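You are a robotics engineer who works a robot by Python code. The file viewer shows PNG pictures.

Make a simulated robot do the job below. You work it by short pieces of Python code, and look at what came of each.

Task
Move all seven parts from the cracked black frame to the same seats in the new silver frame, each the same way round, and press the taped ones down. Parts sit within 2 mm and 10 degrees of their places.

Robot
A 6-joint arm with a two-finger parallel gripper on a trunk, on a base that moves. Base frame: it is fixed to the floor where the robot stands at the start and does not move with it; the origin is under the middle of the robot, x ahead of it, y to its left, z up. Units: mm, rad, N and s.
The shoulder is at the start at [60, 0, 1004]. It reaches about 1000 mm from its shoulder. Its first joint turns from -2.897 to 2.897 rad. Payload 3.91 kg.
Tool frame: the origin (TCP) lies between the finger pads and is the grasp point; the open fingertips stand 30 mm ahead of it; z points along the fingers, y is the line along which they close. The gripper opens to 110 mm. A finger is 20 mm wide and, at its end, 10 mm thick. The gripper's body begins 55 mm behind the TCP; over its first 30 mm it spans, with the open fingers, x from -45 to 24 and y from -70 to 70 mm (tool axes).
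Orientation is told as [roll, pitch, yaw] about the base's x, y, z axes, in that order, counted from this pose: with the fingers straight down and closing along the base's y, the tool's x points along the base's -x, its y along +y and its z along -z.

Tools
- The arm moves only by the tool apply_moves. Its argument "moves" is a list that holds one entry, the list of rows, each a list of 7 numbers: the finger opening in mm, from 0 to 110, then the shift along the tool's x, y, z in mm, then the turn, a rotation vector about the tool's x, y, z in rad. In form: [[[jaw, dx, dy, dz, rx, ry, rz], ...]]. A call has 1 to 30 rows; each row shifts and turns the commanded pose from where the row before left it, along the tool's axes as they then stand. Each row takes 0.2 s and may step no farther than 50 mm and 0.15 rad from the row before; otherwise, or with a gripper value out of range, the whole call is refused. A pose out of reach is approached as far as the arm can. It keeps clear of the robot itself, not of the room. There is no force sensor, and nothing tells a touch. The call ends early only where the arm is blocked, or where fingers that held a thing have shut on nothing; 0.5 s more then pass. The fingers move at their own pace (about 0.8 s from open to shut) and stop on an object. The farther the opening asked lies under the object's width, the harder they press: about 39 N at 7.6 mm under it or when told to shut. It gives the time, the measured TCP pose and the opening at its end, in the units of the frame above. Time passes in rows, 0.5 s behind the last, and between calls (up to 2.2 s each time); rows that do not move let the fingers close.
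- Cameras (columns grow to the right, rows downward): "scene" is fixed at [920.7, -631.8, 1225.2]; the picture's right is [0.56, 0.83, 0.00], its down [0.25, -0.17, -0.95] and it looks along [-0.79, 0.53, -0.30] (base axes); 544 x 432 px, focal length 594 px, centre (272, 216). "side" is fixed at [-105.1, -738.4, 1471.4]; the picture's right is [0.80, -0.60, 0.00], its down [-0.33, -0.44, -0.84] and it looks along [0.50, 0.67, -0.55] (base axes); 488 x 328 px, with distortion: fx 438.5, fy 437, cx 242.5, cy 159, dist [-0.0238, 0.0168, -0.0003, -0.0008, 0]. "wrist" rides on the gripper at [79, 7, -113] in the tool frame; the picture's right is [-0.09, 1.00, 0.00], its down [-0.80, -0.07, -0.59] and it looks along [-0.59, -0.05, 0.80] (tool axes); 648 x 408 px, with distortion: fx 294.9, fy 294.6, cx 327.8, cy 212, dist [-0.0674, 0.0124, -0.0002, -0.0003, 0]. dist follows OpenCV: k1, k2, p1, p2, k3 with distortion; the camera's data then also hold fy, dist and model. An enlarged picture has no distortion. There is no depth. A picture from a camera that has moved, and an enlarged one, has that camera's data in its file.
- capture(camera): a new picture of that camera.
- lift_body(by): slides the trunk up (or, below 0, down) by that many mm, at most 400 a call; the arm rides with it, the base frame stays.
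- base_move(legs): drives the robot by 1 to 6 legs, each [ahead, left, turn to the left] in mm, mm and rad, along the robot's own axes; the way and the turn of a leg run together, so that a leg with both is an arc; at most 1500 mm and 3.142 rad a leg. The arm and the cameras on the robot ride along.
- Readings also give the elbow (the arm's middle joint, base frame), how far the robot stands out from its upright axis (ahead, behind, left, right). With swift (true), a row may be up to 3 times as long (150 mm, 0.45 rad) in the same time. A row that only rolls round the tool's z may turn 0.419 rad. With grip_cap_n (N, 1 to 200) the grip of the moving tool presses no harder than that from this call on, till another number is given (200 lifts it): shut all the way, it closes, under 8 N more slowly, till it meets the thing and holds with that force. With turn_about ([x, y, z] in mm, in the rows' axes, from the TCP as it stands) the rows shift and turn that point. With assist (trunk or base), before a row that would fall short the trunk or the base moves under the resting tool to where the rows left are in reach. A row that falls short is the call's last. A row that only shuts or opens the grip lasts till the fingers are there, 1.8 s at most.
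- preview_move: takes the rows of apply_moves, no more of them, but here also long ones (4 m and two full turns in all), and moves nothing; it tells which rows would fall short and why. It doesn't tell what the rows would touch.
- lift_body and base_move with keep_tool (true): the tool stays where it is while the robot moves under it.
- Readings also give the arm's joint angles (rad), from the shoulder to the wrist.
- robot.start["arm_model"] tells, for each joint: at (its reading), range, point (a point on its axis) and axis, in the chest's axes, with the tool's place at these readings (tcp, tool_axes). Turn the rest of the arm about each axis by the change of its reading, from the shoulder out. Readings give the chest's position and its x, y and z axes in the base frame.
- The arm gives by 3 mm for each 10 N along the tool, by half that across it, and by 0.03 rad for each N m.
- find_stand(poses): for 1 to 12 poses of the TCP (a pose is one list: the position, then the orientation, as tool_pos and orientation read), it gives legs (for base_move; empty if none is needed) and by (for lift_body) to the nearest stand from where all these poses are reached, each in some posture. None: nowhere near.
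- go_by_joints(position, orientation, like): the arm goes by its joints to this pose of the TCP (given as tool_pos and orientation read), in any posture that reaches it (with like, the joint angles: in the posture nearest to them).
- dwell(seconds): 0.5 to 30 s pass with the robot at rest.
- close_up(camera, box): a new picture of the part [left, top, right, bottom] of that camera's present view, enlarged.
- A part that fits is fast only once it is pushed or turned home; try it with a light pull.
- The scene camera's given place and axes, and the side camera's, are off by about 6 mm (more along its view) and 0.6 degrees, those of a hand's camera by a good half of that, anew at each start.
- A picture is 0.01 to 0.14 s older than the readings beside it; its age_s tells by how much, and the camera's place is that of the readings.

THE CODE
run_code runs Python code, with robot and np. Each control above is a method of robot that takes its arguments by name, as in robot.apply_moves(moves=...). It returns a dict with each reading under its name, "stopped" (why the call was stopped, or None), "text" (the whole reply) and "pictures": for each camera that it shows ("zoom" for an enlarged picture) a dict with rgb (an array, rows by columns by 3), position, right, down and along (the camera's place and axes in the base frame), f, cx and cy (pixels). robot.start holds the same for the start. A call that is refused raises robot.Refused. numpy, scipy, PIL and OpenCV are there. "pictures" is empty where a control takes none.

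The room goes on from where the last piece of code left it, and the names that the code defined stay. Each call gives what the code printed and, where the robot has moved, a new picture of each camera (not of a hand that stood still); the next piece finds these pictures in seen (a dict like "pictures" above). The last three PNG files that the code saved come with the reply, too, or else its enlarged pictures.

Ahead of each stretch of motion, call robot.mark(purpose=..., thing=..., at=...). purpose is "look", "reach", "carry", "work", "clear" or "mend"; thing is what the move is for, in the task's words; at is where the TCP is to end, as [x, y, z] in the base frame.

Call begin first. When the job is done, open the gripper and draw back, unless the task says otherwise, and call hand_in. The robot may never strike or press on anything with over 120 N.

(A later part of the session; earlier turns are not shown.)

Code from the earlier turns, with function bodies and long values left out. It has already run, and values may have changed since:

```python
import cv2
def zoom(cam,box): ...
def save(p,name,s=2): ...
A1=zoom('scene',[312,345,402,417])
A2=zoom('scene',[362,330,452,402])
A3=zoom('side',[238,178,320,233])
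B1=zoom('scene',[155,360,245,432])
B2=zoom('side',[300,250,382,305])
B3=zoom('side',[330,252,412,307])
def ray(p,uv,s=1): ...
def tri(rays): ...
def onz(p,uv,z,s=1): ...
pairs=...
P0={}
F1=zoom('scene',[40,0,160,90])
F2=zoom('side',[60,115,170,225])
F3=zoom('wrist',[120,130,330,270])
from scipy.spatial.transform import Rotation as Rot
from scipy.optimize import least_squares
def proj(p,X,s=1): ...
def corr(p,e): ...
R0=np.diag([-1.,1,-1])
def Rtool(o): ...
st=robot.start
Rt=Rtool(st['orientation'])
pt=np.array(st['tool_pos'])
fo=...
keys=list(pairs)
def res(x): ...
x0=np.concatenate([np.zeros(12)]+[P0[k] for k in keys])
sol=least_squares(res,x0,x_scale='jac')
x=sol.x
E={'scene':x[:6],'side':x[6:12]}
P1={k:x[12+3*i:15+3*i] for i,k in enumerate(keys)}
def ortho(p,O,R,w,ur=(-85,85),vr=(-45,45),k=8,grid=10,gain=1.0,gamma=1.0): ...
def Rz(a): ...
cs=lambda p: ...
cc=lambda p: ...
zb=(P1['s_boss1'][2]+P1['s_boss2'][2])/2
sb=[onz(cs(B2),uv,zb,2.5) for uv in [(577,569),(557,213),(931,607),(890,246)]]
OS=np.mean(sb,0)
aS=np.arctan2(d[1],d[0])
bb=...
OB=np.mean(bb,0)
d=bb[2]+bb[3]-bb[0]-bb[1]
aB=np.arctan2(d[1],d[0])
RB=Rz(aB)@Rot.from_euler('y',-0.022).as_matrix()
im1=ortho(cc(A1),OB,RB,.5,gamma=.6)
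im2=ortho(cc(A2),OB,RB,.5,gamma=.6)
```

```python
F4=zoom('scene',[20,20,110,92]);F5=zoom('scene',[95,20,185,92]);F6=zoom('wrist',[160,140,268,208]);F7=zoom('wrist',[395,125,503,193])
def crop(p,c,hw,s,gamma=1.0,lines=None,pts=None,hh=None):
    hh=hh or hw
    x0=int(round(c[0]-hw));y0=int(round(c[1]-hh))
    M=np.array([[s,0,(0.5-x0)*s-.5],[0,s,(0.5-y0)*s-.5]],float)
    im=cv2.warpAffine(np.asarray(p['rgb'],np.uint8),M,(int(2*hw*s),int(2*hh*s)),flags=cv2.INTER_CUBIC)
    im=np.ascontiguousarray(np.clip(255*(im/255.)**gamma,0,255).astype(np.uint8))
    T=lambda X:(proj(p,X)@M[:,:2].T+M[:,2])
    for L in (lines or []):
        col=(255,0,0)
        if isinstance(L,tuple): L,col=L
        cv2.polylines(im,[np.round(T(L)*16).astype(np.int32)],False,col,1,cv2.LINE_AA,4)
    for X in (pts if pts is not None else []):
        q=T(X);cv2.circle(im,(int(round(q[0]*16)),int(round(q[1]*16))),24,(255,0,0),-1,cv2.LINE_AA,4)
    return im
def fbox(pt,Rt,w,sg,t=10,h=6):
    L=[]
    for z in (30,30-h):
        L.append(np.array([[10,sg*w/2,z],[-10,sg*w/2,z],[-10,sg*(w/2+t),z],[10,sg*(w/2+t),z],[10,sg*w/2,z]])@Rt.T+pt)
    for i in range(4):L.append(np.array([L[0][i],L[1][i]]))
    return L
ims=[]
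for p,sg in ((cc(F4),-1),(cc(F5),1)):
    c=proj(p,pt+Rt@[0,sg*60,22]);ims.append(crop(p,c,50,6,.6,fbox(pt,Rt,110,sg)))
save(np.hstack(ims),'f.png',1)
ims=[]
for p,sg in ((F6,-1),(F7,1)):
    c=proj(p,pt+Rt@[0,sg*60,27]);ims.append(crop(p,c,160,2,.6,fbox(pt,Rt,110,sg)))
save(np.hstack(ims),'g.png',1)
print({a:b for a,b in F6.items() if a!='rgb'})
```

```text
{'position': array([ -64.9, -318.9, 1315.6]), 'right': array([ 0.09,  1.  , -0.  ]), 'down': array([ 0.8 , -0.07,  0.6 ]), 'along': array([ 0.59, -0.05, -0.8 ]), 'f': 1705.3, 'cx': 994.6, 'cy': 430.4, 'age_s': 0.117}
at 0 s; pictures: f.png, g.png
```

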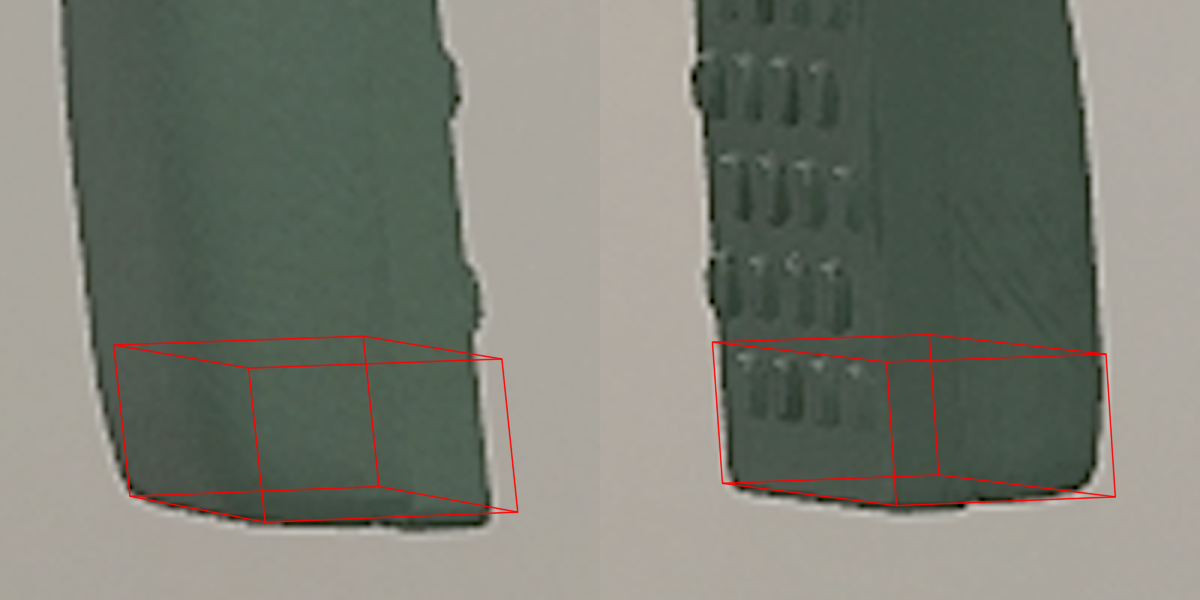

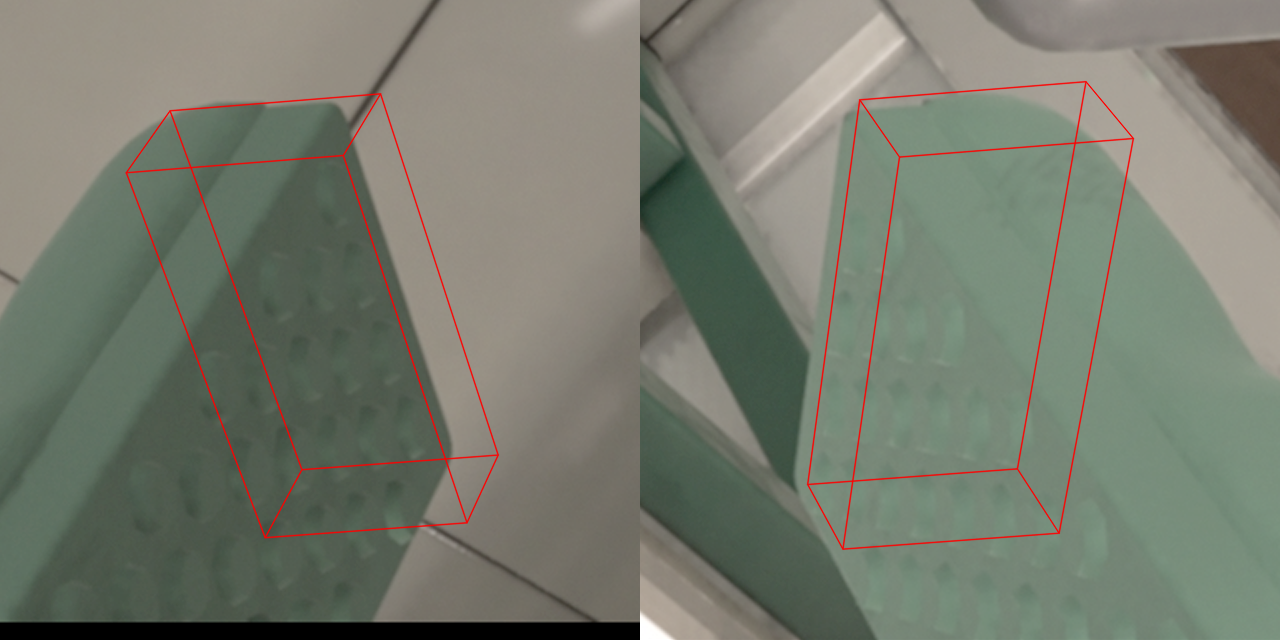

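```python
class S: pass
S.p=np.array(st['tool_pos'],float);S.R=Rtool(st['orientation']);S.jaw=110.;S.last=st;LOG=[]
def rows_from(poses):
    p,R=S.p,S.R;rows=[]
    for q,Q,j in poses:
        rows.append([float(j)]+[float(a) for a in R.T@(q-p)]+[float(a) for a in Rot.from_matrix(R.T@Q).as_rotvec()]);p,R=q,Q
    return rows
def run(poses,**kw):
    r=robot.apply_moves(moves=[rows_from(poses)],**kw)
    S.p,S.R,S.jaw=np.array(poses[-1][0],float),poses[-1][1],poses[-1][2];S.last=r
    LOG.append((S.p.copy(),S.R.copy(),S.jaw,{k:v for k,v in r.items() if k!='pictures'}))
    print('t',r['time'],'stopped',r['stopped'],'cmd',S.p,'read-cmd',np.array(r['tool_pos'])-S.p,'rot err mrad',1000*Rot.from_matrix(Rtool(r['orientation'])@S.R.T).as_rotvec(),'jaw',S.jaw,r['grip_width'])
    return r
def ease(n):
    t=np.arange(1,n+1)/n;return 0.5-0.5*np.cos(np.pi*t)
def line(q,Q=None,jaw=None,n=5,frm=None,jfrac=1.0):
    p,R,j=frm or (S.p,S.R,S.jaw)
    Q=R if Q is None else Q;jaw=j if jaw is None else jaw
    rv=Rot.from_matrix(Q@R.T).as_rotvec();q=np.array(q,float)
    return [(p+(q-p)*s,Rot.from_rotvec(rv*s).as_matrix()@R,jaw) for s in ease(n)]
def mark(purpose,thing,at): robot.mark(purpose=purpose,thing=thing,at=[round(float(a),1) for a in at])
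Gu=np.array([[0,-1,0],[-1,0,0],[0,0,-1.]]).T   # tool axes in frame axes, closing along u
Gv=np.array([[-1,0,0],[0,1,0],[0,0,-1.]]).T    # closing along v
Q=RB@Gu;print(Rot.from_matrix(Q@R0.T).as_euler('xyz'))
q=OB+RB@[4.7,0,30+65]
poses=line(q,Q,110,n=19)
print(robot.preview_move(moves=[rows_from(poses)])['text'])
mark('reach','battery',OB+RB@[4.7,0,29])
r=run(poses);print(r['text'])
```

```text
[-0.02  0.   -0.18]
every row is in reach
t 4.8 stopped None cmd [ 441.74 -137.97  901.72] read-cmd [ 0.36  2.27 -1.72] rot err mrad [ 1.43 -3.31  1.11] jaw 110 109.9
time: 4.8
tool_pos: [442.1, -135.7, 900.0]
orientation: [-0.02, -0.003, -0.18]
grip_width: 109.9
joint angles: [0.169, 0.546, 0.0, 1.82, -0.03, 0.771, 0.033]
elbow: [236.4, -30.5, 1395.9]
joints allow a turn about the tool's z of: [2.967, -2.967]
trunk travel left (down, up): [-419.0, 121.0]
robot x, y, heading: [-0.2, 2.3, 0.002]
stands out: [504.0, 280.0, 280.0, 280.0]
chest position: [-0.3, -0.6, 1003.1]
chest axes: [[1.0, 0.0, -0.0008], [0.0, 1.0, 0.0003], [0.0008, -0.0003, 1.0]]
at 5 s; pictures: scene, wrist, side
```

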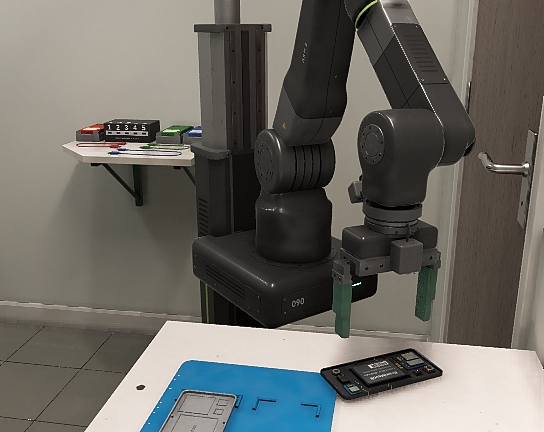

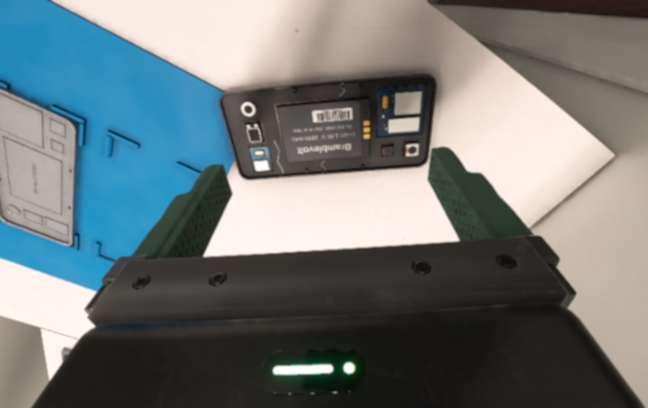

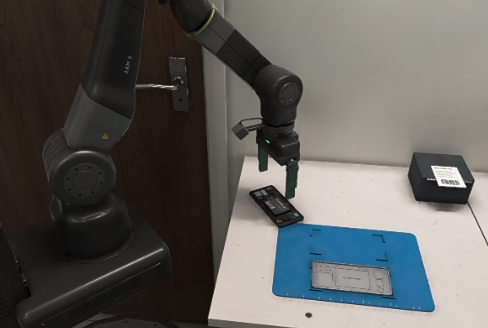

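```python
SZ={'scene':(544,432),'side':(488,328),'wrist':(648,408)}
def zoomat(cam,X,mag=6):
    p=robot.capture(camera=cam)['pictures'][cam] if cam=='wrist' else st['pictures'][cam]
    if cam in E:p=corr(p,E[cam])
    c=proj(p,X);W,H=SZ[cam];w,h=W/mag,H/mag
    l=min(max(c[0]-w/2,0),W-w);t=min(max(c[1]-h/2,0),H-h)
    z=zoom(cam,[l,t,l+w,t+h]);z['cam']=cam;z['k']=len(LOG);z['tp']=np.array(S.last['tool_pos']);z['to']=np.array(S.last['orientation']);z['w']=S.last['grip_width']
    return z
W1=[zoomat('wrist',OB+RB@[u,v,0]) for u,v in [(-48,-16),(-48,16),(0,-16),(0,16),(48,-16),(48,16)]]
W1a=zoomat('wrist',OB,2.7)
W1s=[zoomat('wrist',OS+Rz(aS)@[u,0,0],4.5) for u in (-40,40)]
T1=[zoomat(c,S.p+S.R@[0,y,28]) for c in ('scene','side') for y in (-60,60)]
save(np.vstack([np.hstack([W1[4]['rgb'],W1[0]['rgb']]),np.hstack([W1[5]['rgb'],W1[1]['rgb']])]),'w.png',1)
save(W1a,'wa.png',2)
save(np.hstack([W1s[0]['rgb'],W1s[1]['rgb']]),'ws.png',1)
print([ (w['rgb'].shape,w['f']) for w in W1])
```

```text
[((411, 648, 3), 1687.7), ((411, 648, 3), 1729.6), ((411, 648, 3), 1727.3), ((411, 648, 3), 1752.6), ((411, 648, 3), 1705.1), ((411, 648, 3), 1740.9)]
at 5 s; pictures: w.png, wa.png, ws.png
```

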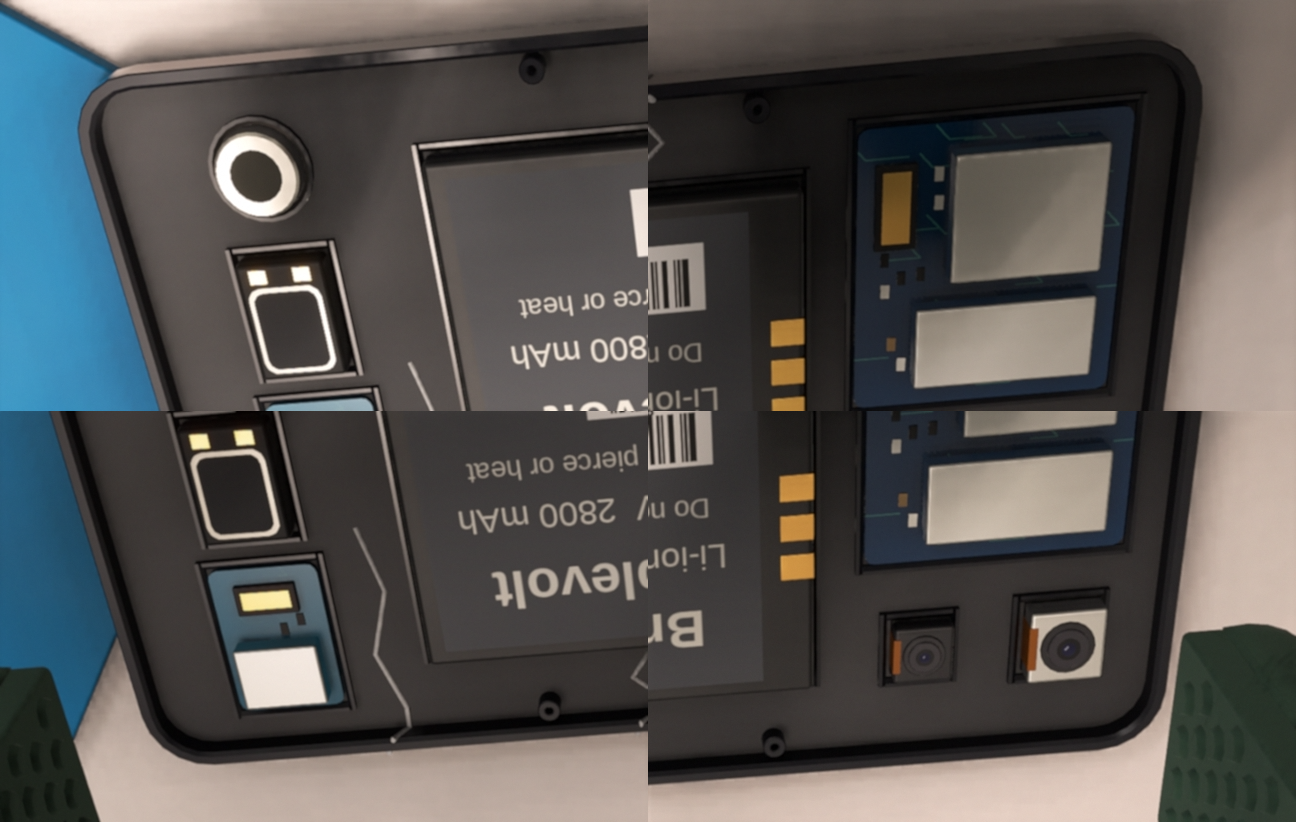

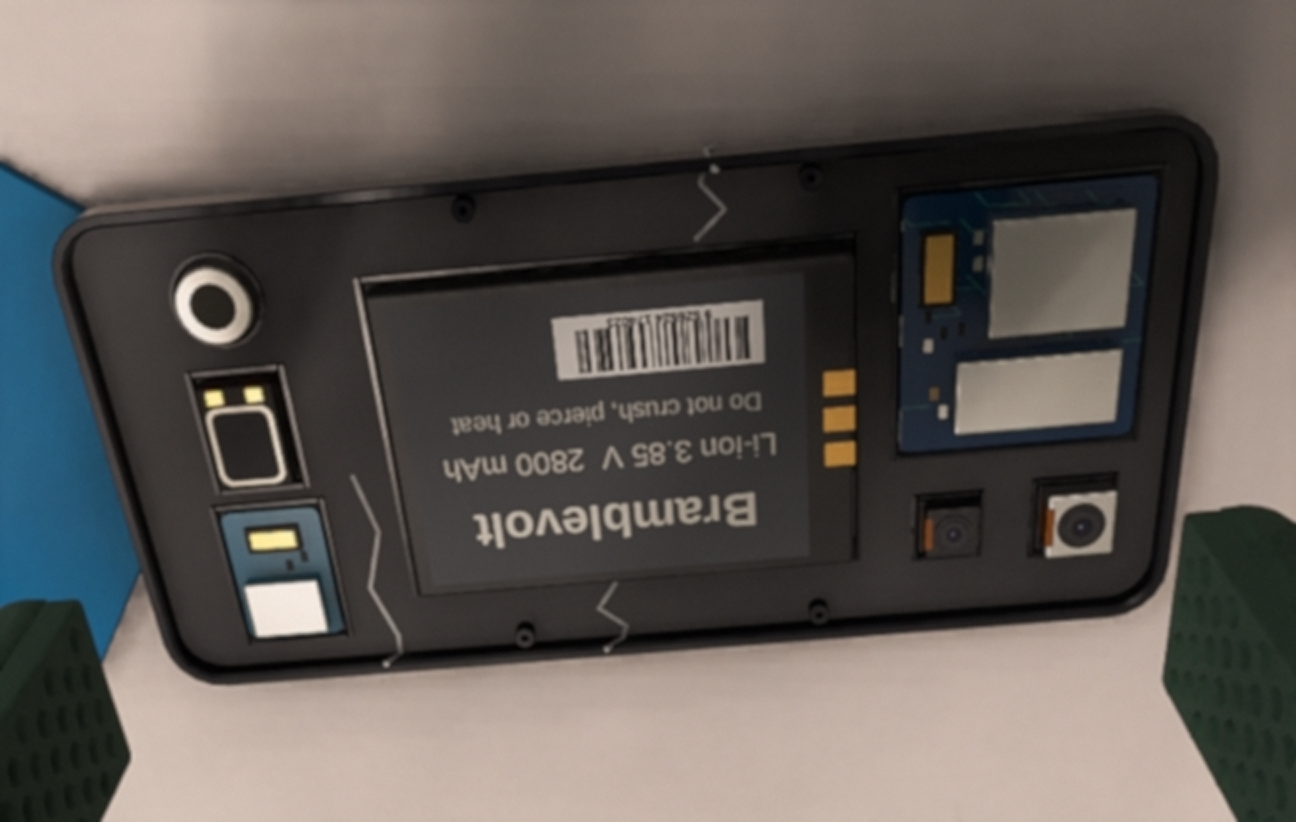

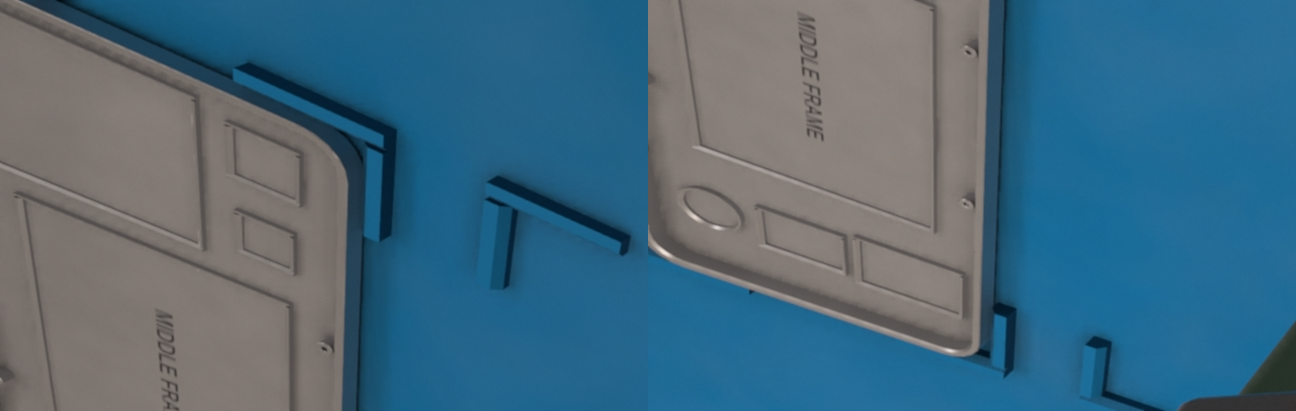

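```python
def proj(p,X,s=1):
    X=np.asarray(X,float);d=X-np.array(p['position'])
    z=d@np.array(p['along']);x=d@np.array(p['right'])/z;y=d@np.array(p['down'])/z
    if 'dist' in p:
        k1,k2,p1,p2,k3=p['dist'];r2=x*x+y*y;c=1+k1*r2+k2*r2*r2+k3*r2**3
        x,y=x*c+2*p1*x*y+p2*(r2+2*x*x),y*c+p1*(r2+2*y*y)+2*p2*x*y
    return np.stack([(x*p['f']+p['cx'])*s-.5,(y*p.get('fy',p['f'])+p['cy'])*s-.5],-1)
for z,c in [(A1,'scene'),(A2,'scene'),(A3,'side'),(B1,'scene'),(B2,'side'),(B3,'side'),(F1,'scene'),(F2,'side'),(F4,'scene'),(F5,'scene'),(F6,'wrist'),(F7,'wrist')]:
    z.update(cam=c,k=0,tp=np.array(st['tool_pos']),to=np.array(st['orientation']),w=109.9)
def ON(M): U,_,V=np.linalg.svd(M);return U@V
mm=[]
for z in (F6,W1a):
    R=Rtool(z['to']);mm.append((R.T@(z['position']-z['tp']),R.T@np.array([z['right'],z['down'],z['along']]).T))
WP=np.mean([m[0] for m in mm],0);WR=ON(np.mean([m[1] for m in mm],0));print([m[0] for m in mm])
PV={};PM={};PS={}
def par(n,v,s,m=None):
    PV[n]=np.array(v,float);PM[n]=np.array(v if m is None else m,float);PS[n]=np.ones_like(PV[n])*np.array(s,float)
par('scene',E['scene'],[4,4,6,.007,.007,.007],np.zeros(6));par('side',E['side'],[4,4,6,.007,.007,.007],np.zeros(6));par('wrist',np.zeros(6),[2.5,2.5,3.5,.004,.004,.004])
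READ={0:(np.array(st['tool_pos']),Rtool(st['orientation']))}
def newstop():
    k=len(LOG);READ[k]=(np.array(S.last['tool_pos']),Rtool(S.last['orientation']))
    if 'T%d'%k not in PV:par('T%d'%k,np.zeros(6),[.7,.7,.7,.003,.003,.003]);par('J%d'%k,[S.last['grip_width'],0],[.1,.05])
    return k
par('T0',np.zeros(6),[.7,.7,.7,.003,.003,.003]);par('J0',[110,0],[.1,.05]);newstop()
par('B',list(OB)+[0,-.022,aB],[50,50,50,.1,.1,.1]);par('S',list(OS)+[0,0,aS],[50,50,50,.0003,.0003,.1])
def rodr(v): return cv2.Rodrigues(np.array(v,float))[0]
def eul(a): return rodr([0,0,a[2]])@rodr([0,a[1],0])@rodr([a[0],0,0])
def body(n,P=PV):
    v=P[n]
    if n[0]=='T':
        p,R=READ[int(n[1:])];return p+v[:3],rodr(v[3:])@R
    return v[:3],eul(v[3:6])
def cam(z,P=PV):
    q=dict(z)
    if z['cam']=='wrist':
        p,R=body('T%d'%z['k'],P);pos=p+R@WP;M=R@WR
    else:
        pos,M=FIX[z['cam']]
    e=P[z['cam']];q['position']=pos+M@e[:3];q['right'],q['down'],q['along']=(M@rodr(e[3:6])).T
    return q
FIX={c:(np.array(st['pictures'][c]['position']),ON(np.array([st['pictures'][c][a] for a in ('right','down','along')]).T)) for c in ('scene','side')}
def solve(free,fun,verbose=True,loss='soft_l1',nfev=15):
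    idx=np.cumsum([0]+[len(PV[n]) for n in free])
    sc=np.concatenate([np.minimum(PS[n],np.where(PS[n]<=.1,.005,1.)) for n in free]);xb=np.concatenate([PV[n] for n in free])
    def un(y):
        x=xb+y*sc;P=dict(PV)
        for i,n in enumerate(free):P[n]=x[idx[i]:idx[i+1]]
        return P
    def f(y):
        P=un(y);r=fun(P)
        if loss: r=np.sign(r)*np.sqrt(4*np.log1p(r*r/4))
        return np.concatenate([r]+[(P[n]-PM[n])/PS[n] for n in free])
    def jac(y):
        f0=f(y);J=np.zeros((len(f0),len(y)))
        for i in range(len(y)):
            y2=y.copy();y2[i]+=1e-4;J[:,i]=(f(y2)-f0)/1e-4
        return J
    s=least_squares(f,np.zeros(len(xb)),jac=jac,method='lm',max_nfev=nfev)
    PV.update(un(s.x));sd=np.sqrt(np.diag(np.linalg.pinv(s.jac.T@s.jac)))*sc
    global SD
    SD={n:sd[idx[i]:idx[i+1]] for i,n in enumerate(free)}
    r=fun(PV)
    if verbose:print('n',len(r),'med',np.median(abs(r)).round(2),'rms',r.std().round(2))
    return r
obs=[]
for k,((p,a),(q,b)) in pairs.items(): obs+=[(k,p,a,2),(k,q,b,2.5)]
for k,uv in dict(vib=(213,305),b_boss3=(462,211),b_boss1=(812,178),b_boss2=(820,613),b_boss4=(525,638),sub1=(244,585),sub2=(321,579),sub3=(329,634),sub4=(256,639),m11=(992,220),m12=(1137,208),m13=(1126,327),m14=(990,339),m21=(957,363),m22=(1121,349),m23=(1115,421),m24=(956,435),rcam=(1081,526),fcam=(953,535),cr1=(387,664),cr2=(607,649),cr3=(715,169)).items(): obs.append((k,W1a,uv,2))
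obs+=[('b_boss2',A3,(644,263),2.5),('b_boss4',A3,(788,412),2.5),('cr1',A1,(676,555),2),('cr2',A1,(955,485),2),('cr1',A3,(872,480),2.5),('cr2',A3,(760,360),2.5),('cr3',A3,(340,411),2.5),
 ('s_boss2',W1s[0],(324,347),1),('s_mb2',W1s[0],(198,95),1),('s_mb3',W1s[0],(203,249),1),('s_boss2',W1s[1],(320,51),1),('s_boss4',W1s[1],(317,203),1),('s_boss4',B2,(890,246),2.5),('s_boss3',B2,(931,607),2.5)]
par('boss',[22.2,30.7],3)
names=sorted({o[0] for o in obs if 'boss' not in o[0]})
for k in names:
    v=((P1[k]-OS)@Rz(aS) if k[:2]=='s_' else (P1[k]-OB)@RB) if k in P1 else dict(cr1=[43,33,.5],cr2=[9,33,.5],cr3=[-10,-33,.5])[k]
    par('p_'+k,v,20)
def ptw(k,P):
    O,R=body('S' if k[:2]=='s_' else 'B',P)
    if 'boss' in k:
        sg={'1':(-1,-1),'2':(-1,1),'3':(1,-1),'4':(1,1)}[k[-1]];l=np.r_[P['boss']*sg,0]
    else:l=P['p_'+k]
    return O+R@l
def fpts(P): return np.concatenate([(proj(cam(z,P),ptw(k,P),s)-uv)/(0.6*s) for k,z,uv,s in obs])
r=solve(['scene','side','wrist','T1','B','S','boss']+['p_'+k for k in names],fpts)
def show(*ns):
    for n in ns:
        v=PV[n].copy();sd=SD.get(n,np.zeros(len(v))).copy()
        if len(v)==6 and (n in('scene','side','wrist') or n[0] in 'TBS'): v[3:]*=1000;sd[3:]*=1000
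        print(n,v,'+-',sd)
show('scene','side','wrist','T1','B','S','boss',*['p_'+k for k in names])
p,R=body('T1');ims=[]
for z,sg in zip(T1,(-1,1,-1,1)):
    q=cam(z);ims.append(crop(q,proj(q,p+R@[0,sg*60,26]),70 if z['cam']=='scene' else 50,4.5 if z['cam']=='scene' else 6.3,.6,fbox(p,R,110,sg),hh=50 if z['cam']=='scene' else 35.7)[:449,:629])
save(np.vstack([np.hstack(ims[:2]),np.hstack(ims[2:])]),'f.png',1)
```

```text
[array([  77.82,    5.95, -112.61]), array([  78.61,    7.65, -113.61])]
n 164 med 0.27 rms 0.61
scene [ 2.03 -2.85 -3.32  2.84  0.89  4.97] +- [2.65 2.84 4.27 3.26 2.96 2.22]
side [-2.91  0.97  2.4  -2.74  2.75  3.19] +- [2.94 2.84 4.7  2.48 2.85 3.02]
wrist [-1.11  0.08  1.82  3.35  0.97 -2.47] +- [2.19 2.16 2.63 2.99 2.92 2.96]
T1 [ 0.02 -0.1  -0.05  0.3   1.92  1.53] +- [0.69 0.69 0.69 2.54 2.61 2.63]
B [  444.28  -136.57   804.18     1.68   -28.31 -1748.53] +- [2.51 2.31 2.94 4.66 4.47 3.39]
S [ 412.95 -396.2   805.41    0.03    0.   -785.57] +- [2.39 2.3  2.81 0.3  0.3  3.46]
boss [22.26 30.75] +- [0.13 0.18]
p_cr1 [43.6  32.81  0.7 ] +- [0.29 0.26 0.32]
p_cr2 [ 9.96 33.23  1.03] +- [0.17 0.24 0.27]
p_cr3 [-10.03 -33.18   1.42] +- [0.18 0.26 0.4 ]
p_fcam [-41.36  18.7    2.26] +- [0.28 0.19 0.28]
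p_m11 [-45.05 -23.89   1.48] +- [0.3  0.2  0.25]
p_m12 [-63.08 -23.82   1.84] +- [0.38 0.21 0.3 ]
p_m13 [-63.07  -8.89   1.74] +- [0.38 0.18 0.3 ]
p_m14 [-45.24  -8.93   1.41] +- [0.29 0.16 0.25]
p_m21 [-41.09  -5.92   1.51] +- [0.27 0.15 0.24]
p_m22 [-62.77  -5.97   1.81] +- [0.38 0.17 0.31]
p_m23 [-62.88   3.98   1.66] +- [0.38 0.17 0.32]
p_m24 [-41.24   4.04   1.37] +- [0.27 0.16 0.26]
p_rcam [-59.37  18.68   3.06] +- [0.37 0.2  0.33]
p_s_mb1 [-67.51 -28.41  -1.99] +- [0.42 0.23 0.24]
p_s_mb2 [-67.44   8.38  -2.03] +- [0.39 0.14 0.17]
p_s_mb3 [-33.25   8.38  -1.59] +- [0.22 0.11 0.13]
p_s_mb4 [-32.89 -28.04  -1.48] +- [0.26 0.21 0.19]
p_sub1 [62.06 17.92  0.87] +- [0.37 0.22 0.32]
p_sub2 [50.95 18.01  1.  ] +- [0.33 0.22 0.3 ]
p_sub3 [51.36 26.66  1.1 ] +- [0.33 0.25 0.32]
p_sub4 [62.21 26.58  1.03] +- [0.38 0.26 0.35]
p_vib [ 56.63 -22.15   0.69] +- [0.34 0.22 0.27]
at 5 s; pictures: f.png
```

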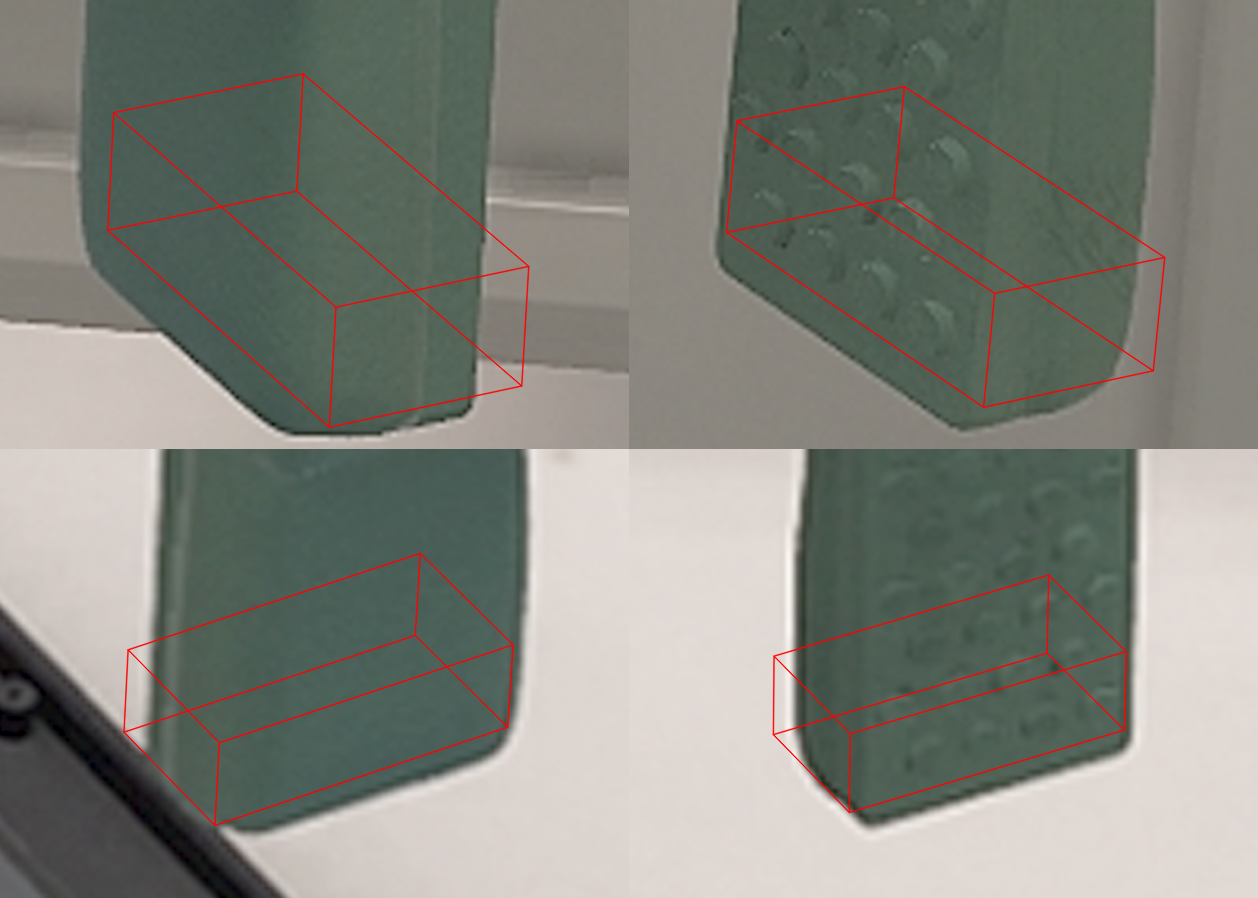

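```python
O,R=body('B')
def mosaic(zs,O,R,w,ur,vr,k,grid=5,gamma=.6):
    us=np.arange(ur[0]*k,ur[1]*k)/k;vs=np.arange(vr[1]*k,vr[0]*k,-1)/k
    U,V=np.meshgrid(us,vs);X=O+U[...,None]*R[:,0]+V[...,None]*R[:,1]+w*R[:,2]
    best=None
    for z in zs:
        q=cam(z);uv=proj(q,X);H,W=z['rgb'].shape[:2]
        sc=np.minimum(np.minimum(uv[...,0],W-uv[...,0]),np.minimum(uv[...,1],H-uv[...,1]))
        im=ortho(q,O,R,w,ur,vr,k,grid,gamma=gamma)
        if best is None:best,out=sc,im
        else:m=sc>best;out[m]=im[m];best=np.maximum(best,sc)
    return out
save(mosaic(W1,O,R,1.4,(-80,0),(-38,38),14),'o1.png',1)
save(mosaic(W1,O,R,1.2,(0,80),(-38,38),14),'o2.png',1)
```

```text
at 5 s; pictures: o1.png, o2.png
```

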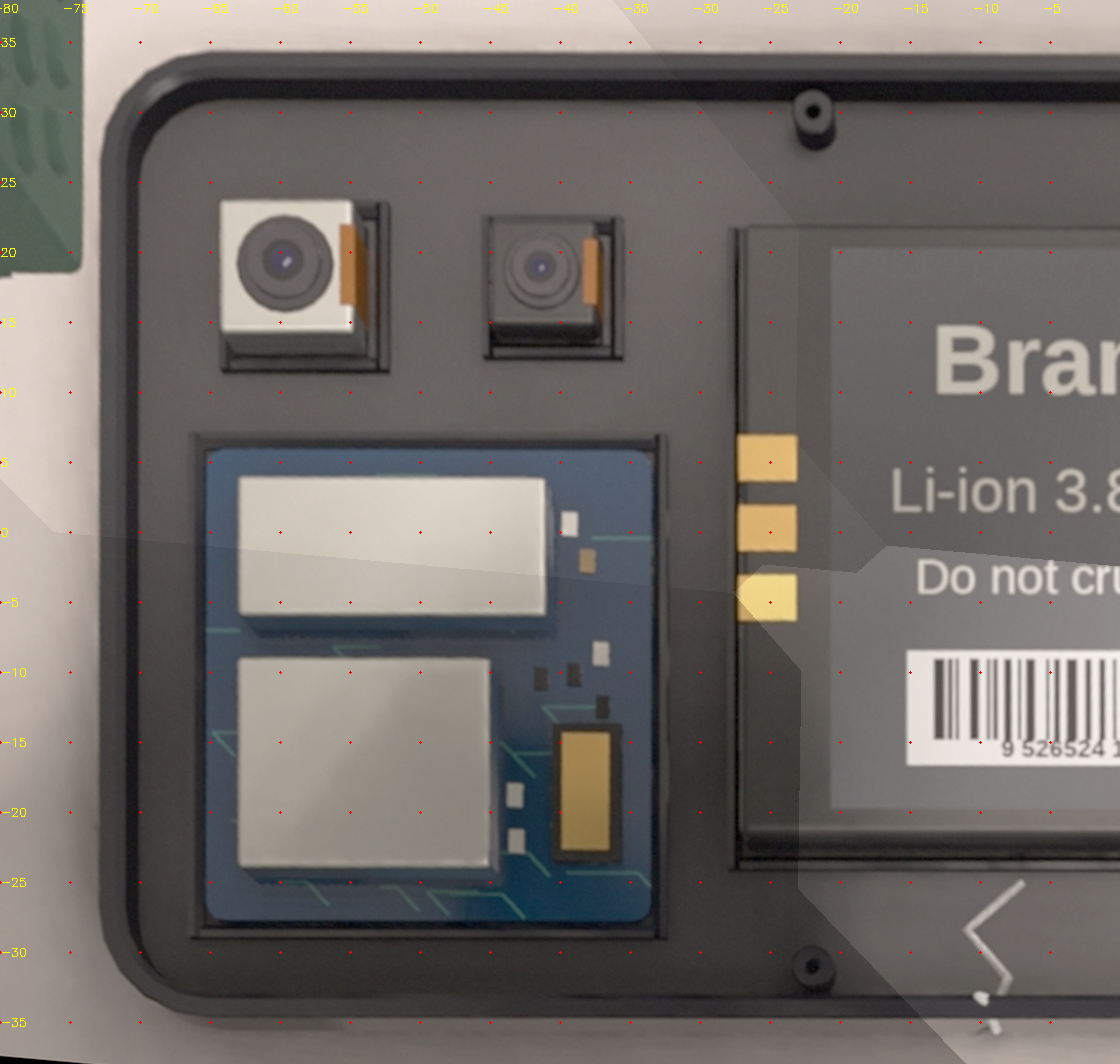

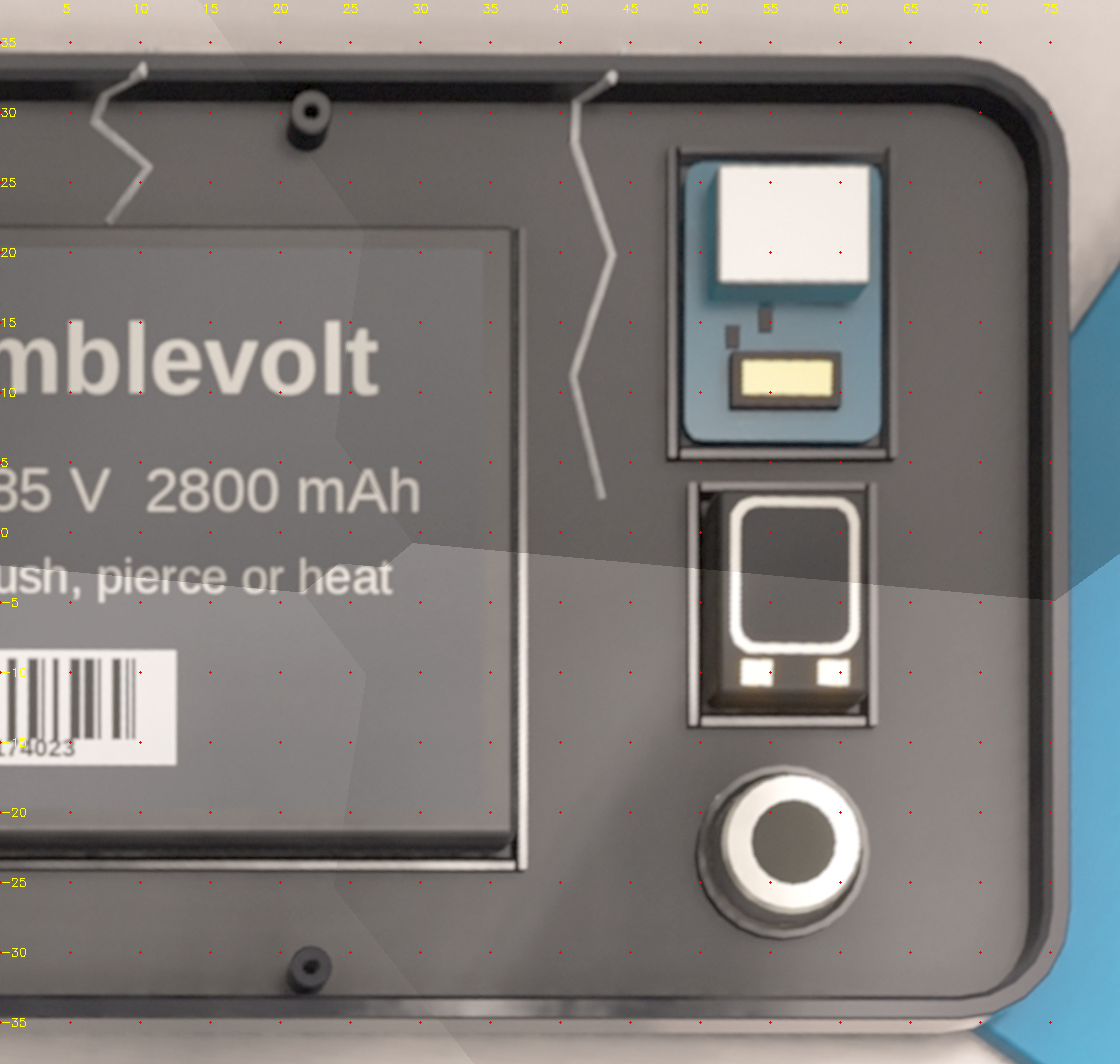

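```python
from scipy.ndimage import map_coordinates,gaussian_filter
def rectsegs(u0,u1,v0,v1,w): 
    c=np.array([[u0,v0,w],[u1,v0,w],[u1,v1,w],[u0,v1,w]],float);return np.stack([c,np.roll(c,-1,0)],1)
def circsegs(u,v,r,w,n=16):
    a=np.arange(n)*2*np.pi/n;m=np.stack([u+r*np.cos(a),v+r*np.sin(a),w+0*a],1);t=np.stack([-np.sin(a),np.cos(a),0*a],1)*r*np.tan(np.pi/n)
    return np.stack([m-t,m+t],1)
SH={}   # name -> (owner, fn(P)->segs, params, margin, step)
def shape(n,owner,fn,ps,margin=.7,step=2.5): SH[n]=dict(owner=owner,fn=fn,ps=ps,margin=margin,step=step)
def rect(n,owner,v,**k): par(n,v,1.);shape(n,owner,lambda P,n=n:rectsegs(*P[n]),[n],**k)
def circ(n,owner,v,**k): par(n,v,1.);shape(n,owner,lambda P,n=n:circsegs(*P[n]),[n],margin=10)
rect('sh1','M',[-63,-45.05,-23.9,-9,1.45]);rect('sh2','M',[-63,-41.05,-5.9,3.9,1.45]);rect('con1','M',[-40.3,-36.7,-22.3,-13.9,0]);rect('pcb1','M',[-66.3,-34,-26.9,7.2,-1.9],margin=2)
rect('sh3','U',[51.3,62,17.9,26.3,1.2]);rect('con2','U',[53.2,59.7,10.4,12.9,0]);rect('pcb2','U',[49.6,63.7,7.7,28.1,-1.9],margin=2)
rect('bar','A',[-15.2,12.5,-16.7,-8.5,1.8]);rect('g1','A',[-27.3,-23.1,3.5,6.8,1.9]);rect('g2','A',[-27.3,-23.1,-1.5,1.8,1.9]);rect('g3','A',[-27.3,-23.1,-6.5,-3.2,1.9]);rect('lab','A',[-20.6,34.4,-19.9,20.1,1.8],step=5)
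rect('k1','K',[52.9,55.2,-10.9,-9,1.1],margin=1);rect('k2','K',[58.4,60.7,-10.9,-9,1.1],margin=1)
circ('vi','V',[56.65,-22.05,3,1.1]);circ('vo','V',[56.65,-22.05,4.8,1.1])
rect('rc','R',[-64.1,-54.7,14.0,23.3,2.2],margin=1)
rect('fc','F',[-45,-37.5,14.8,22.3,1.5],margin=1);rect('bat','A',[-26.7,36.4,-21.5,21.5,1.7],step=5);rect('spk','K',[51.6,61.9,-11.3,2.9,1.],margin=1.5)
par('rim',[1.75,74.55,34.45,1.6,.8,-3.0],1.)  # centre u, half L, half W, wall, top, floor
def rimf(P,ins,top): c,L,W,t,wt,wf=P['rim'];d=t*ins;return rectsegs(c-L+d,c+L-d,-W+d,W-d,wt if top else wf)
shape('rimo','frame',lambda P:rimf(P,0,1),['rim'],10,4);shape('rimi','frame',lambda P:rimf(P,1,1),['rim'],10,4);shape('rimb','frame',lambda P:rimf(P,1,0),['rim'],10,4)
par('pad',[-10,10,.5],[.5,.5,.3])
def padf(P,k,sg):
    a,b,d=P['pad'];J=P['J%d'%k];y=sg*(J[0]/2+d)+J[1];y2=y+sg*3
    return np.array([[[a,y,30],[b,y,30]],[[a,y,30],[a,y2,30]],[[b,y,30],[b,y2,30]],[[a,y,30],[a,y,23]],[[b,y,30],[b,y,23]]],float)
PARTS='MUAKVRF'
LOC={n:'B' for n in PARTS}
def solids(P,owners):
    wf=P['rim'][5];L=[]
    for o,ns in dict(M=['sh1','sh2','pcb1'],U=['sh3','pcb2'],A=['bat'],K=['spk'],R=['rc'],F=['fc']).items():
        if o in owners:
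            for n in ns:v=P[n];L.append([v[0],v[1],v[2],v[3],wf,v[4]])
    for o,n in (('M','con1'),('U','con2')):
        if o in owners:v=P[n];L.append([v[0]-.6,v[1]+.6,v[2]-.6,v[3]+.6,wf,v[4]-.1])
    if 'V' in owners:
        u,v,r,w=P['vo'];L+=[[u-r*a,u+r*a,v-r*b,v+r*b,wf,w] for a,b in((.97,.4),(.75,.75),(.4,.97))]
    c,Lh,W,t,wt,wf=P['rim']
    L+=[[c-Lh,c-Lh+t,-W,W,wf,wt],[c+Lh-t,c+Lh,-W,W,wf,wt],[c-Lh,c+Lh,-W,-W+t,wf,wt],[c-Lh,c+Lh,W-t,W,wf,wt]]
    return np.array(L)
def hidden(X,C,boxes,eps=.25):
    d=C-X;d/=np.linalg.norm(d,axis=1)[:,None];lo=boxes[:,0::2]+eps;hi=boxes[:,1::2]-eps
    t1=(lo[None]-X[:,None])/d[:,None];t2=(hi[None]-X[:,None])/d[:,None]
    tn=np.minimum(t1,t2).max(2);tf=np.maximum(t1,t2).min(2)
    return ((tf>np.maximum(tn,0))).any(1)
def handboxes(k,g=1.):
    w=PV['J%d'%k][0]/2
    return np.array([[-10-g,10+g,w+.5-g,w+10.5+g,0,30+g],[-10-g,10+g,-w-10.5-g,-w-.5+g,0,30+g],[-11-g,11+g,w-g,w+15+g,-55,3],[-11-g,11+g,-w-15-g,-w+g,-55,3],[-46,26,-75,75,-100,-53]])
def measure(z,X,Tn,rng,minc=5):
    q=cam(z);uv=proj(q,X);t=proj(q,X+Tn*.1)-uv;t/=np.linalg.norm(t,axis=1)[:,None];n=np.stack([-t[:,1],t[:,0]],1)
    if 'sm' not in z: z['sm']=gaussian_filter(np.asarray(z['rgb'],np.float32),(.6,.6,0))
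    H,W=z['rgb'].shape[:2];s=np.arange(-rng-1,rng+1.01,.25);a=np.arange(-2,3)
    G=uv[:,None,None]+s[None,:,None,None]*n[:,None,None]+a[None,None,:,None]*t[:,None,None]
    G=G.reshape(len(X),-1,2).astype(np.float32)
    pr=cv2.remap(z['sm'],G[...,0],G[...,1],cv2.INTER_CUBIC).reshape(len(X),len(s),len(a),3).mean(2)
    g=np.linalg.norm(pr[:,4:]-pr[:,:-4],axis=2);sc=s[2:-2]
    pk=(g[:,1:-1]>=g[:,:-2])&(g[:,1:-1]>g[:,2:]);scv=g[:,1:-1]*pk*np.exp(-.5*(sc[1:-1]/(rng*.8))**2)
    i=scv.argmax(1)+1;ar=np.arange(len(X));g0,g1,g2=g[ar,i-1],g[ar,i],g[ar,i+1]
    off=sc[i]+.25*.5*(g0-g2)/np.minimum(g0-2*g1+g2,-1e-6)
    m=rng+4;ok=(scv.max(1)>minc)&(uv[:,0]>m)&(uv[:,0]<W-m)&(uv[:,1]>m)&(uv[:,1]<H-m)
    return ok,uv+n*off[:,None],n
def samp(segs,margin,step):
    I=[];T=[]
    for i,(a,b) in enumerate(segs):
        l=np.linalg.norm(b-a);ts=[.5] if l<=2*margin+.3 else np.linspace(margin/l,1-margin/l,int((l-2*margin)/step)+2)
        I+=[i]*len(ts);T+=list(ts)
    return np.array(I),np.array(T)
def chain(bs,P):
    O,R=np.zeros(3),np.eye(3)
    for b in bs:o,r=body(b,P);O,R=O+R@o,R@r
    return O,R
def edgeobs(z,bs,names,rng,owners,sig=.5,minc=5,occ=None):
    O,R=chain(bs,PV);C=cam(z)['position'];out=[];tp,tR=body('T%d'%z['k']);box=solids(PV,owners) if owners is not None else None
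    for nme in names:
        sh=SH[nme];segs=sh['fn'](PV);I,T=samp(segs,sh['margin'],sh['step'])
        L=segs[I,0]+(segs[I,1]-segs[I,0])*T[:,None];D=segs[I,1]-segs[I,0];D/=np.linalg.norm(D,axis=1)[:,None]
        X=L@R.T+O;ok,m,n=measure(z,X,D@R.T,rng,minc)
        if box is not None: ok&=~hidden(L+[0,0,.1],(C-O)@R,box)
        ok&=~hidden((X-tp)@tR,(C-tp)@tR,handboxes(z['k']),0)
        for ob,bx in (occ or []):
            o2,R2=chain(ob,PV);ok&=~hidden((X-o2)@R2,(C-o2)@R2,bx,0)
        if ok.any():out.append(dict(z=z,bs=bs,name=nme,fn=sh['fn'],I=I[ok],T=T[ok],m=m[ok],n=n[ok],sig=sig*sh.get('sig',1)))
    return out
def fingerobs(z,rng,sig=.5,minc=5):
    k=z['k'];O,R=body('T%d'%k);C=(cam(z)['position']-O)@R;out=[]
    for sg in (-1,1):
        fn=lambda P,k=k,sg=sg:padf(P,k,sg);segs=fn(PV);I,T=samp(segs,1.,1.5)
        inner=sg*(C[1]-segs[0,0,1])<0;px=C[0]>0
        use=[2 if px else 1]+([0,3 if px else 4] if inner else [4 if px else 3])
        L=segs[I,0]+(segs[I,1]-segs[I,0])*T[:,None];D=segs[I,1]-segs[I,0];D/=np.linalg.norm(D,axis=1)[:,None]
        ok,m,n=measure(z,L@R.T+O,D@R.T,rng,minc);ok&=np.isin(I,use)
        ok&=~hidden(L,C,handboxes(k)[[0,2] if sg<0 else [1,3]],0)
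        if ok.any():out.append(dict(z=z,bs=('T%d'%k,),name='pad%d_%d'%(k,sg),fn=fn,I=I[ok],T=T[ok],m=m[ok],n=n[ok],sig=sig))
    return out
def eres(OB_,P,split=False):
    cc_,bc,sc={}, {}, {};r=[]
    for o in OB_:
        if id(o['z']) not in cc_:cc_[id(o['z'])]=cam(o['z'],P)
        if o['bs'] not in bc:bc[o['bs']]=chain(o['bs'],P)
        if o['name'] not in sc:sc[o['name']]=o['fn'](P)
        s=sc[o['name']];O,R=bc[o['bs']];I=o['I']
        X=(s[I,0]+(s[I,1]-s[I,0])*o['T'][:,None])@R.T+O
        r.append(((proj(cc_[id(o['z'])],X)-o['m'])*o['n']).sum(1)/o['sig'])
    return r if split else np.concatenate(r)
good=['sh1','sh2','con1','pcb1','sh3','con2','pcb2','bar','g1','g2','g3','lab','k1','k2','vi','vo','rc']
# coarse finger corners first
def cr(z,sg,xy,ofs):
    q=cam(z);p,R=body('T1');c=proj(q,p+R@[0,sg*60,26]);hw,hh,s=(70,50,4.5) if z['cam']=='scene' else (50,35.7,6.3)
    return np.array([round(c[0]-hw),round(c[1]-hh)])+(np.array(xy)-ofs+.5)/s-.5
fo=[(T1[0],cr(T1[0],-1,(471,414),(0,0)),(-10,-55.5,30)),(T1[1],cr(T1[1],1,(717,265),(629,0)),(10,55.5,30)),(T1[1],cr(T1[1],1,(962,432),(629,0)),(-10,55.5,30)),
 (T1[3],cr(T1[3],1,(869,828),(629,449)),(10,55.5,30)),(T1[3],cr(T1[3],1,(1132,752),(629,449)),(-10,55.5,30)),
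 (W1a,np.array([81,600])/2-.25,(10,-55.5,30)),(W1a,np.array([132,756])/2-.25,(-10,-55.5,30)),(W1a,np.array([1184,514])/2-.25,(10,55.5,30)),(W1a,np.array([1163,680])/2-.25,(-10,55.5,30))]
def ffo(P):
    p,R=body('T1',P);return np.concatenate([(proj(cam(z,P),p+R@np.array(l))-uv)/.6 for z,uv,l in fo])
r=solve(['scene','side','wrist','T1','B','S','boss']+['p_'+k for k in names],lambda P:np.r_[fpts(P),ffo(P)],loss=None);print(r[-18:])
show('scene','side','wrist','T1','B','S','boss')
import time
for rng in (4,2):
    t0=time.time()
    EO=[]
    for z in [A1,A2,A3]+W1: EO+=edgeobs(z,('B',),good,rng if z['cam']=='wrist' else rng*.6,PARTS)
    for z in T1+[F6,F7]: EO+=fingerobs(z,rng)
    bo=[o for o in obs if 'boss' in o[0]]
    fb=lambda P:np.concatenate([(proj(cam(z,P),ptw(k,P),s)-uv)/(0.5*s) for k,z,uv,s in bo])
    r=solve(['scene','side','wrist','T1','B','S','boss','pad']+good,lambda P:np.r_[eres(EO,P),fb(P),(P['pad'][0]+P['pad'][1])*100],nfev=8);print(time.time()-t0)
show('scene','side','wrist','T1','B','S','boss','pad',*good)
```

```text
n 182 med 0.43 rms 0.91
[ 1.06  0.1  -2.36 -1.87  1.65  1.46 -2.08  1.38  1.36 -0.04 -0.62 -3.65  1.77  3.35  0.61 -3.44 -1.9   4.81]
scene [ 5.77 -2.35 -2.09  4.75 -2.04  4.49] +- [1.83 1.98 1.4  2.58 2.38 1.92]
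side [-4.29  1.33  4.85 -1.1   3.21  0.88] +- [2.37 2.22 1.63 2.07 2.27 2.44]
wrist [-0.27  0.17  1.07  1.34  4.91 -3.05] +- [0.29 0.43 0.17 2.6  1.54 1.01]
T1 [-0.02 -0.25 -0.01 -0.24  3.73  0.26] +- [0.69 0.69 0.69 1.95 2.43 2.26]
B [  444.35  -135.11   805.54     2.1    -27.01 -1747.05] +- [0.72 0.72 0.72 4.39 4.18 2.86]
S [ 413.48 -394.1   806.39    0.04   -0.   -783.99] +- [0.92 0.8  0.81 0.3  0.3  2.9 ]
boss [22.2 30.7] +- [0.05 0.07]
n 1512 med 0.29 rms 0.84
4.910324335098267
n 1511 med 0.27 rms 0.52
4.955225706100464
scene [ 2.63 -1.69 -2.94  6.01  2.18  3.18] +- [1.69 1.64 2.02 2.04 2.15 1.68]
side [-0.97  2.89  4.58  0.95  0.22  3.35] +- [2.05 1.75 2.58 1.64 2.01 2.11]
wrist [ 0.2   0.5   0.62  2.48  3.16 -3.46] +- [0.16 0.33 0.41 2.08 0.85 0.33]
T1 [ 0.17  0.08  0.07  2.46  1.62 -0.72] +- [0.69 0.69 0.68 1.72 2.18 2.16]
B [  444.69  -134.51   805.59    -3.31   -20.1  -1749.4 ] +- [0.72 0.72 0.72 2.03 1.73 2.19]
S [ 413.42 -394.02  806.21   -0.      0.   -783.46] +- [0.89 0.94 0.8  0.3  0.3  2.66]
boss [22.24 30.75] +- [0.07 0.09]
pad [-9.69  9.69  0.68] +- [0.03 0.03 0.14]
sh1 [-62.95 -45.09 -23.98  -9.1    1.27] +- [0.17 0.13 0.09 0.06 0.09]
sh2 [-62.91 -41.15  -5.94   3.84   1.33] +- [0.17 0.12 0.06 0.06 0.09]
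con1 [-40.24 -36.83 -22.23 -13.81  -0.5 ] +- [0.12 0.11 0.09 0.08 0.09]
pcb1 [-66.14 -33.96 -27.08   7.08  -1.58] +- [0.17 0.1  0.09 0.06 0.09]
sh3 [51.34 62.   18.04 26.33  1.42] +- [0.14 0.17 0.08 0.1  0.09]
con2 [53.29 59.68 10.38 12.84  0.33] +- [0.15 0.16 0.08 0.08 0.1 ]
pcb2 [49.57 63.74  7.87 27.88 -1.43] +- [0.14 0.17 0.07 0.1  0.09]
bar [-15.24  12.44 -16.91  -8.75   2.16] +- [0.07 0.06 0.07 0.06 0.08]
g1 [-27.25 -23.11   3.34   6.59   2.16] +- [0.09 0.08 0.06 0.06 0.09]
g2 [-27.24 -23.11  -1.64   1.61   2.14] +- [0.09 0.08 0.06 0.06 0.09]
g3 [-27.25 -23.1   -6.63  -3.39   2.13] +- [0.09 0.08 0.06 0.06 0.09]
lab [-20.67  34.24 -20.    19.94   2.19] +- [0.08 0.11 0.08 0.08 0.08]
k1 [ 52.82  55.06 -10.93  -9.07   1.44] +- [0.15 0.15 0.08 0.08 0.1 ]
k2 [ 58.29  60.55 -10.92  -9.05   1.45] +- [0.16 0.16 0.08 0.08 0.1 ]
vi [ 56.68 -21.95   3.01   1.  ] +- [0.15 0.08 0.02 0.09]
vo [ 56.7  -21.96   4.73   0.98] +- [0.15 0.08 0.02 0.09]
rc [-64.08 -54.65  14.02  23.3    1.97] +- [0.17 0.15 0.08 0.09 0.1 ]
at 5 s; pictures: none, as the robot has not moved
```

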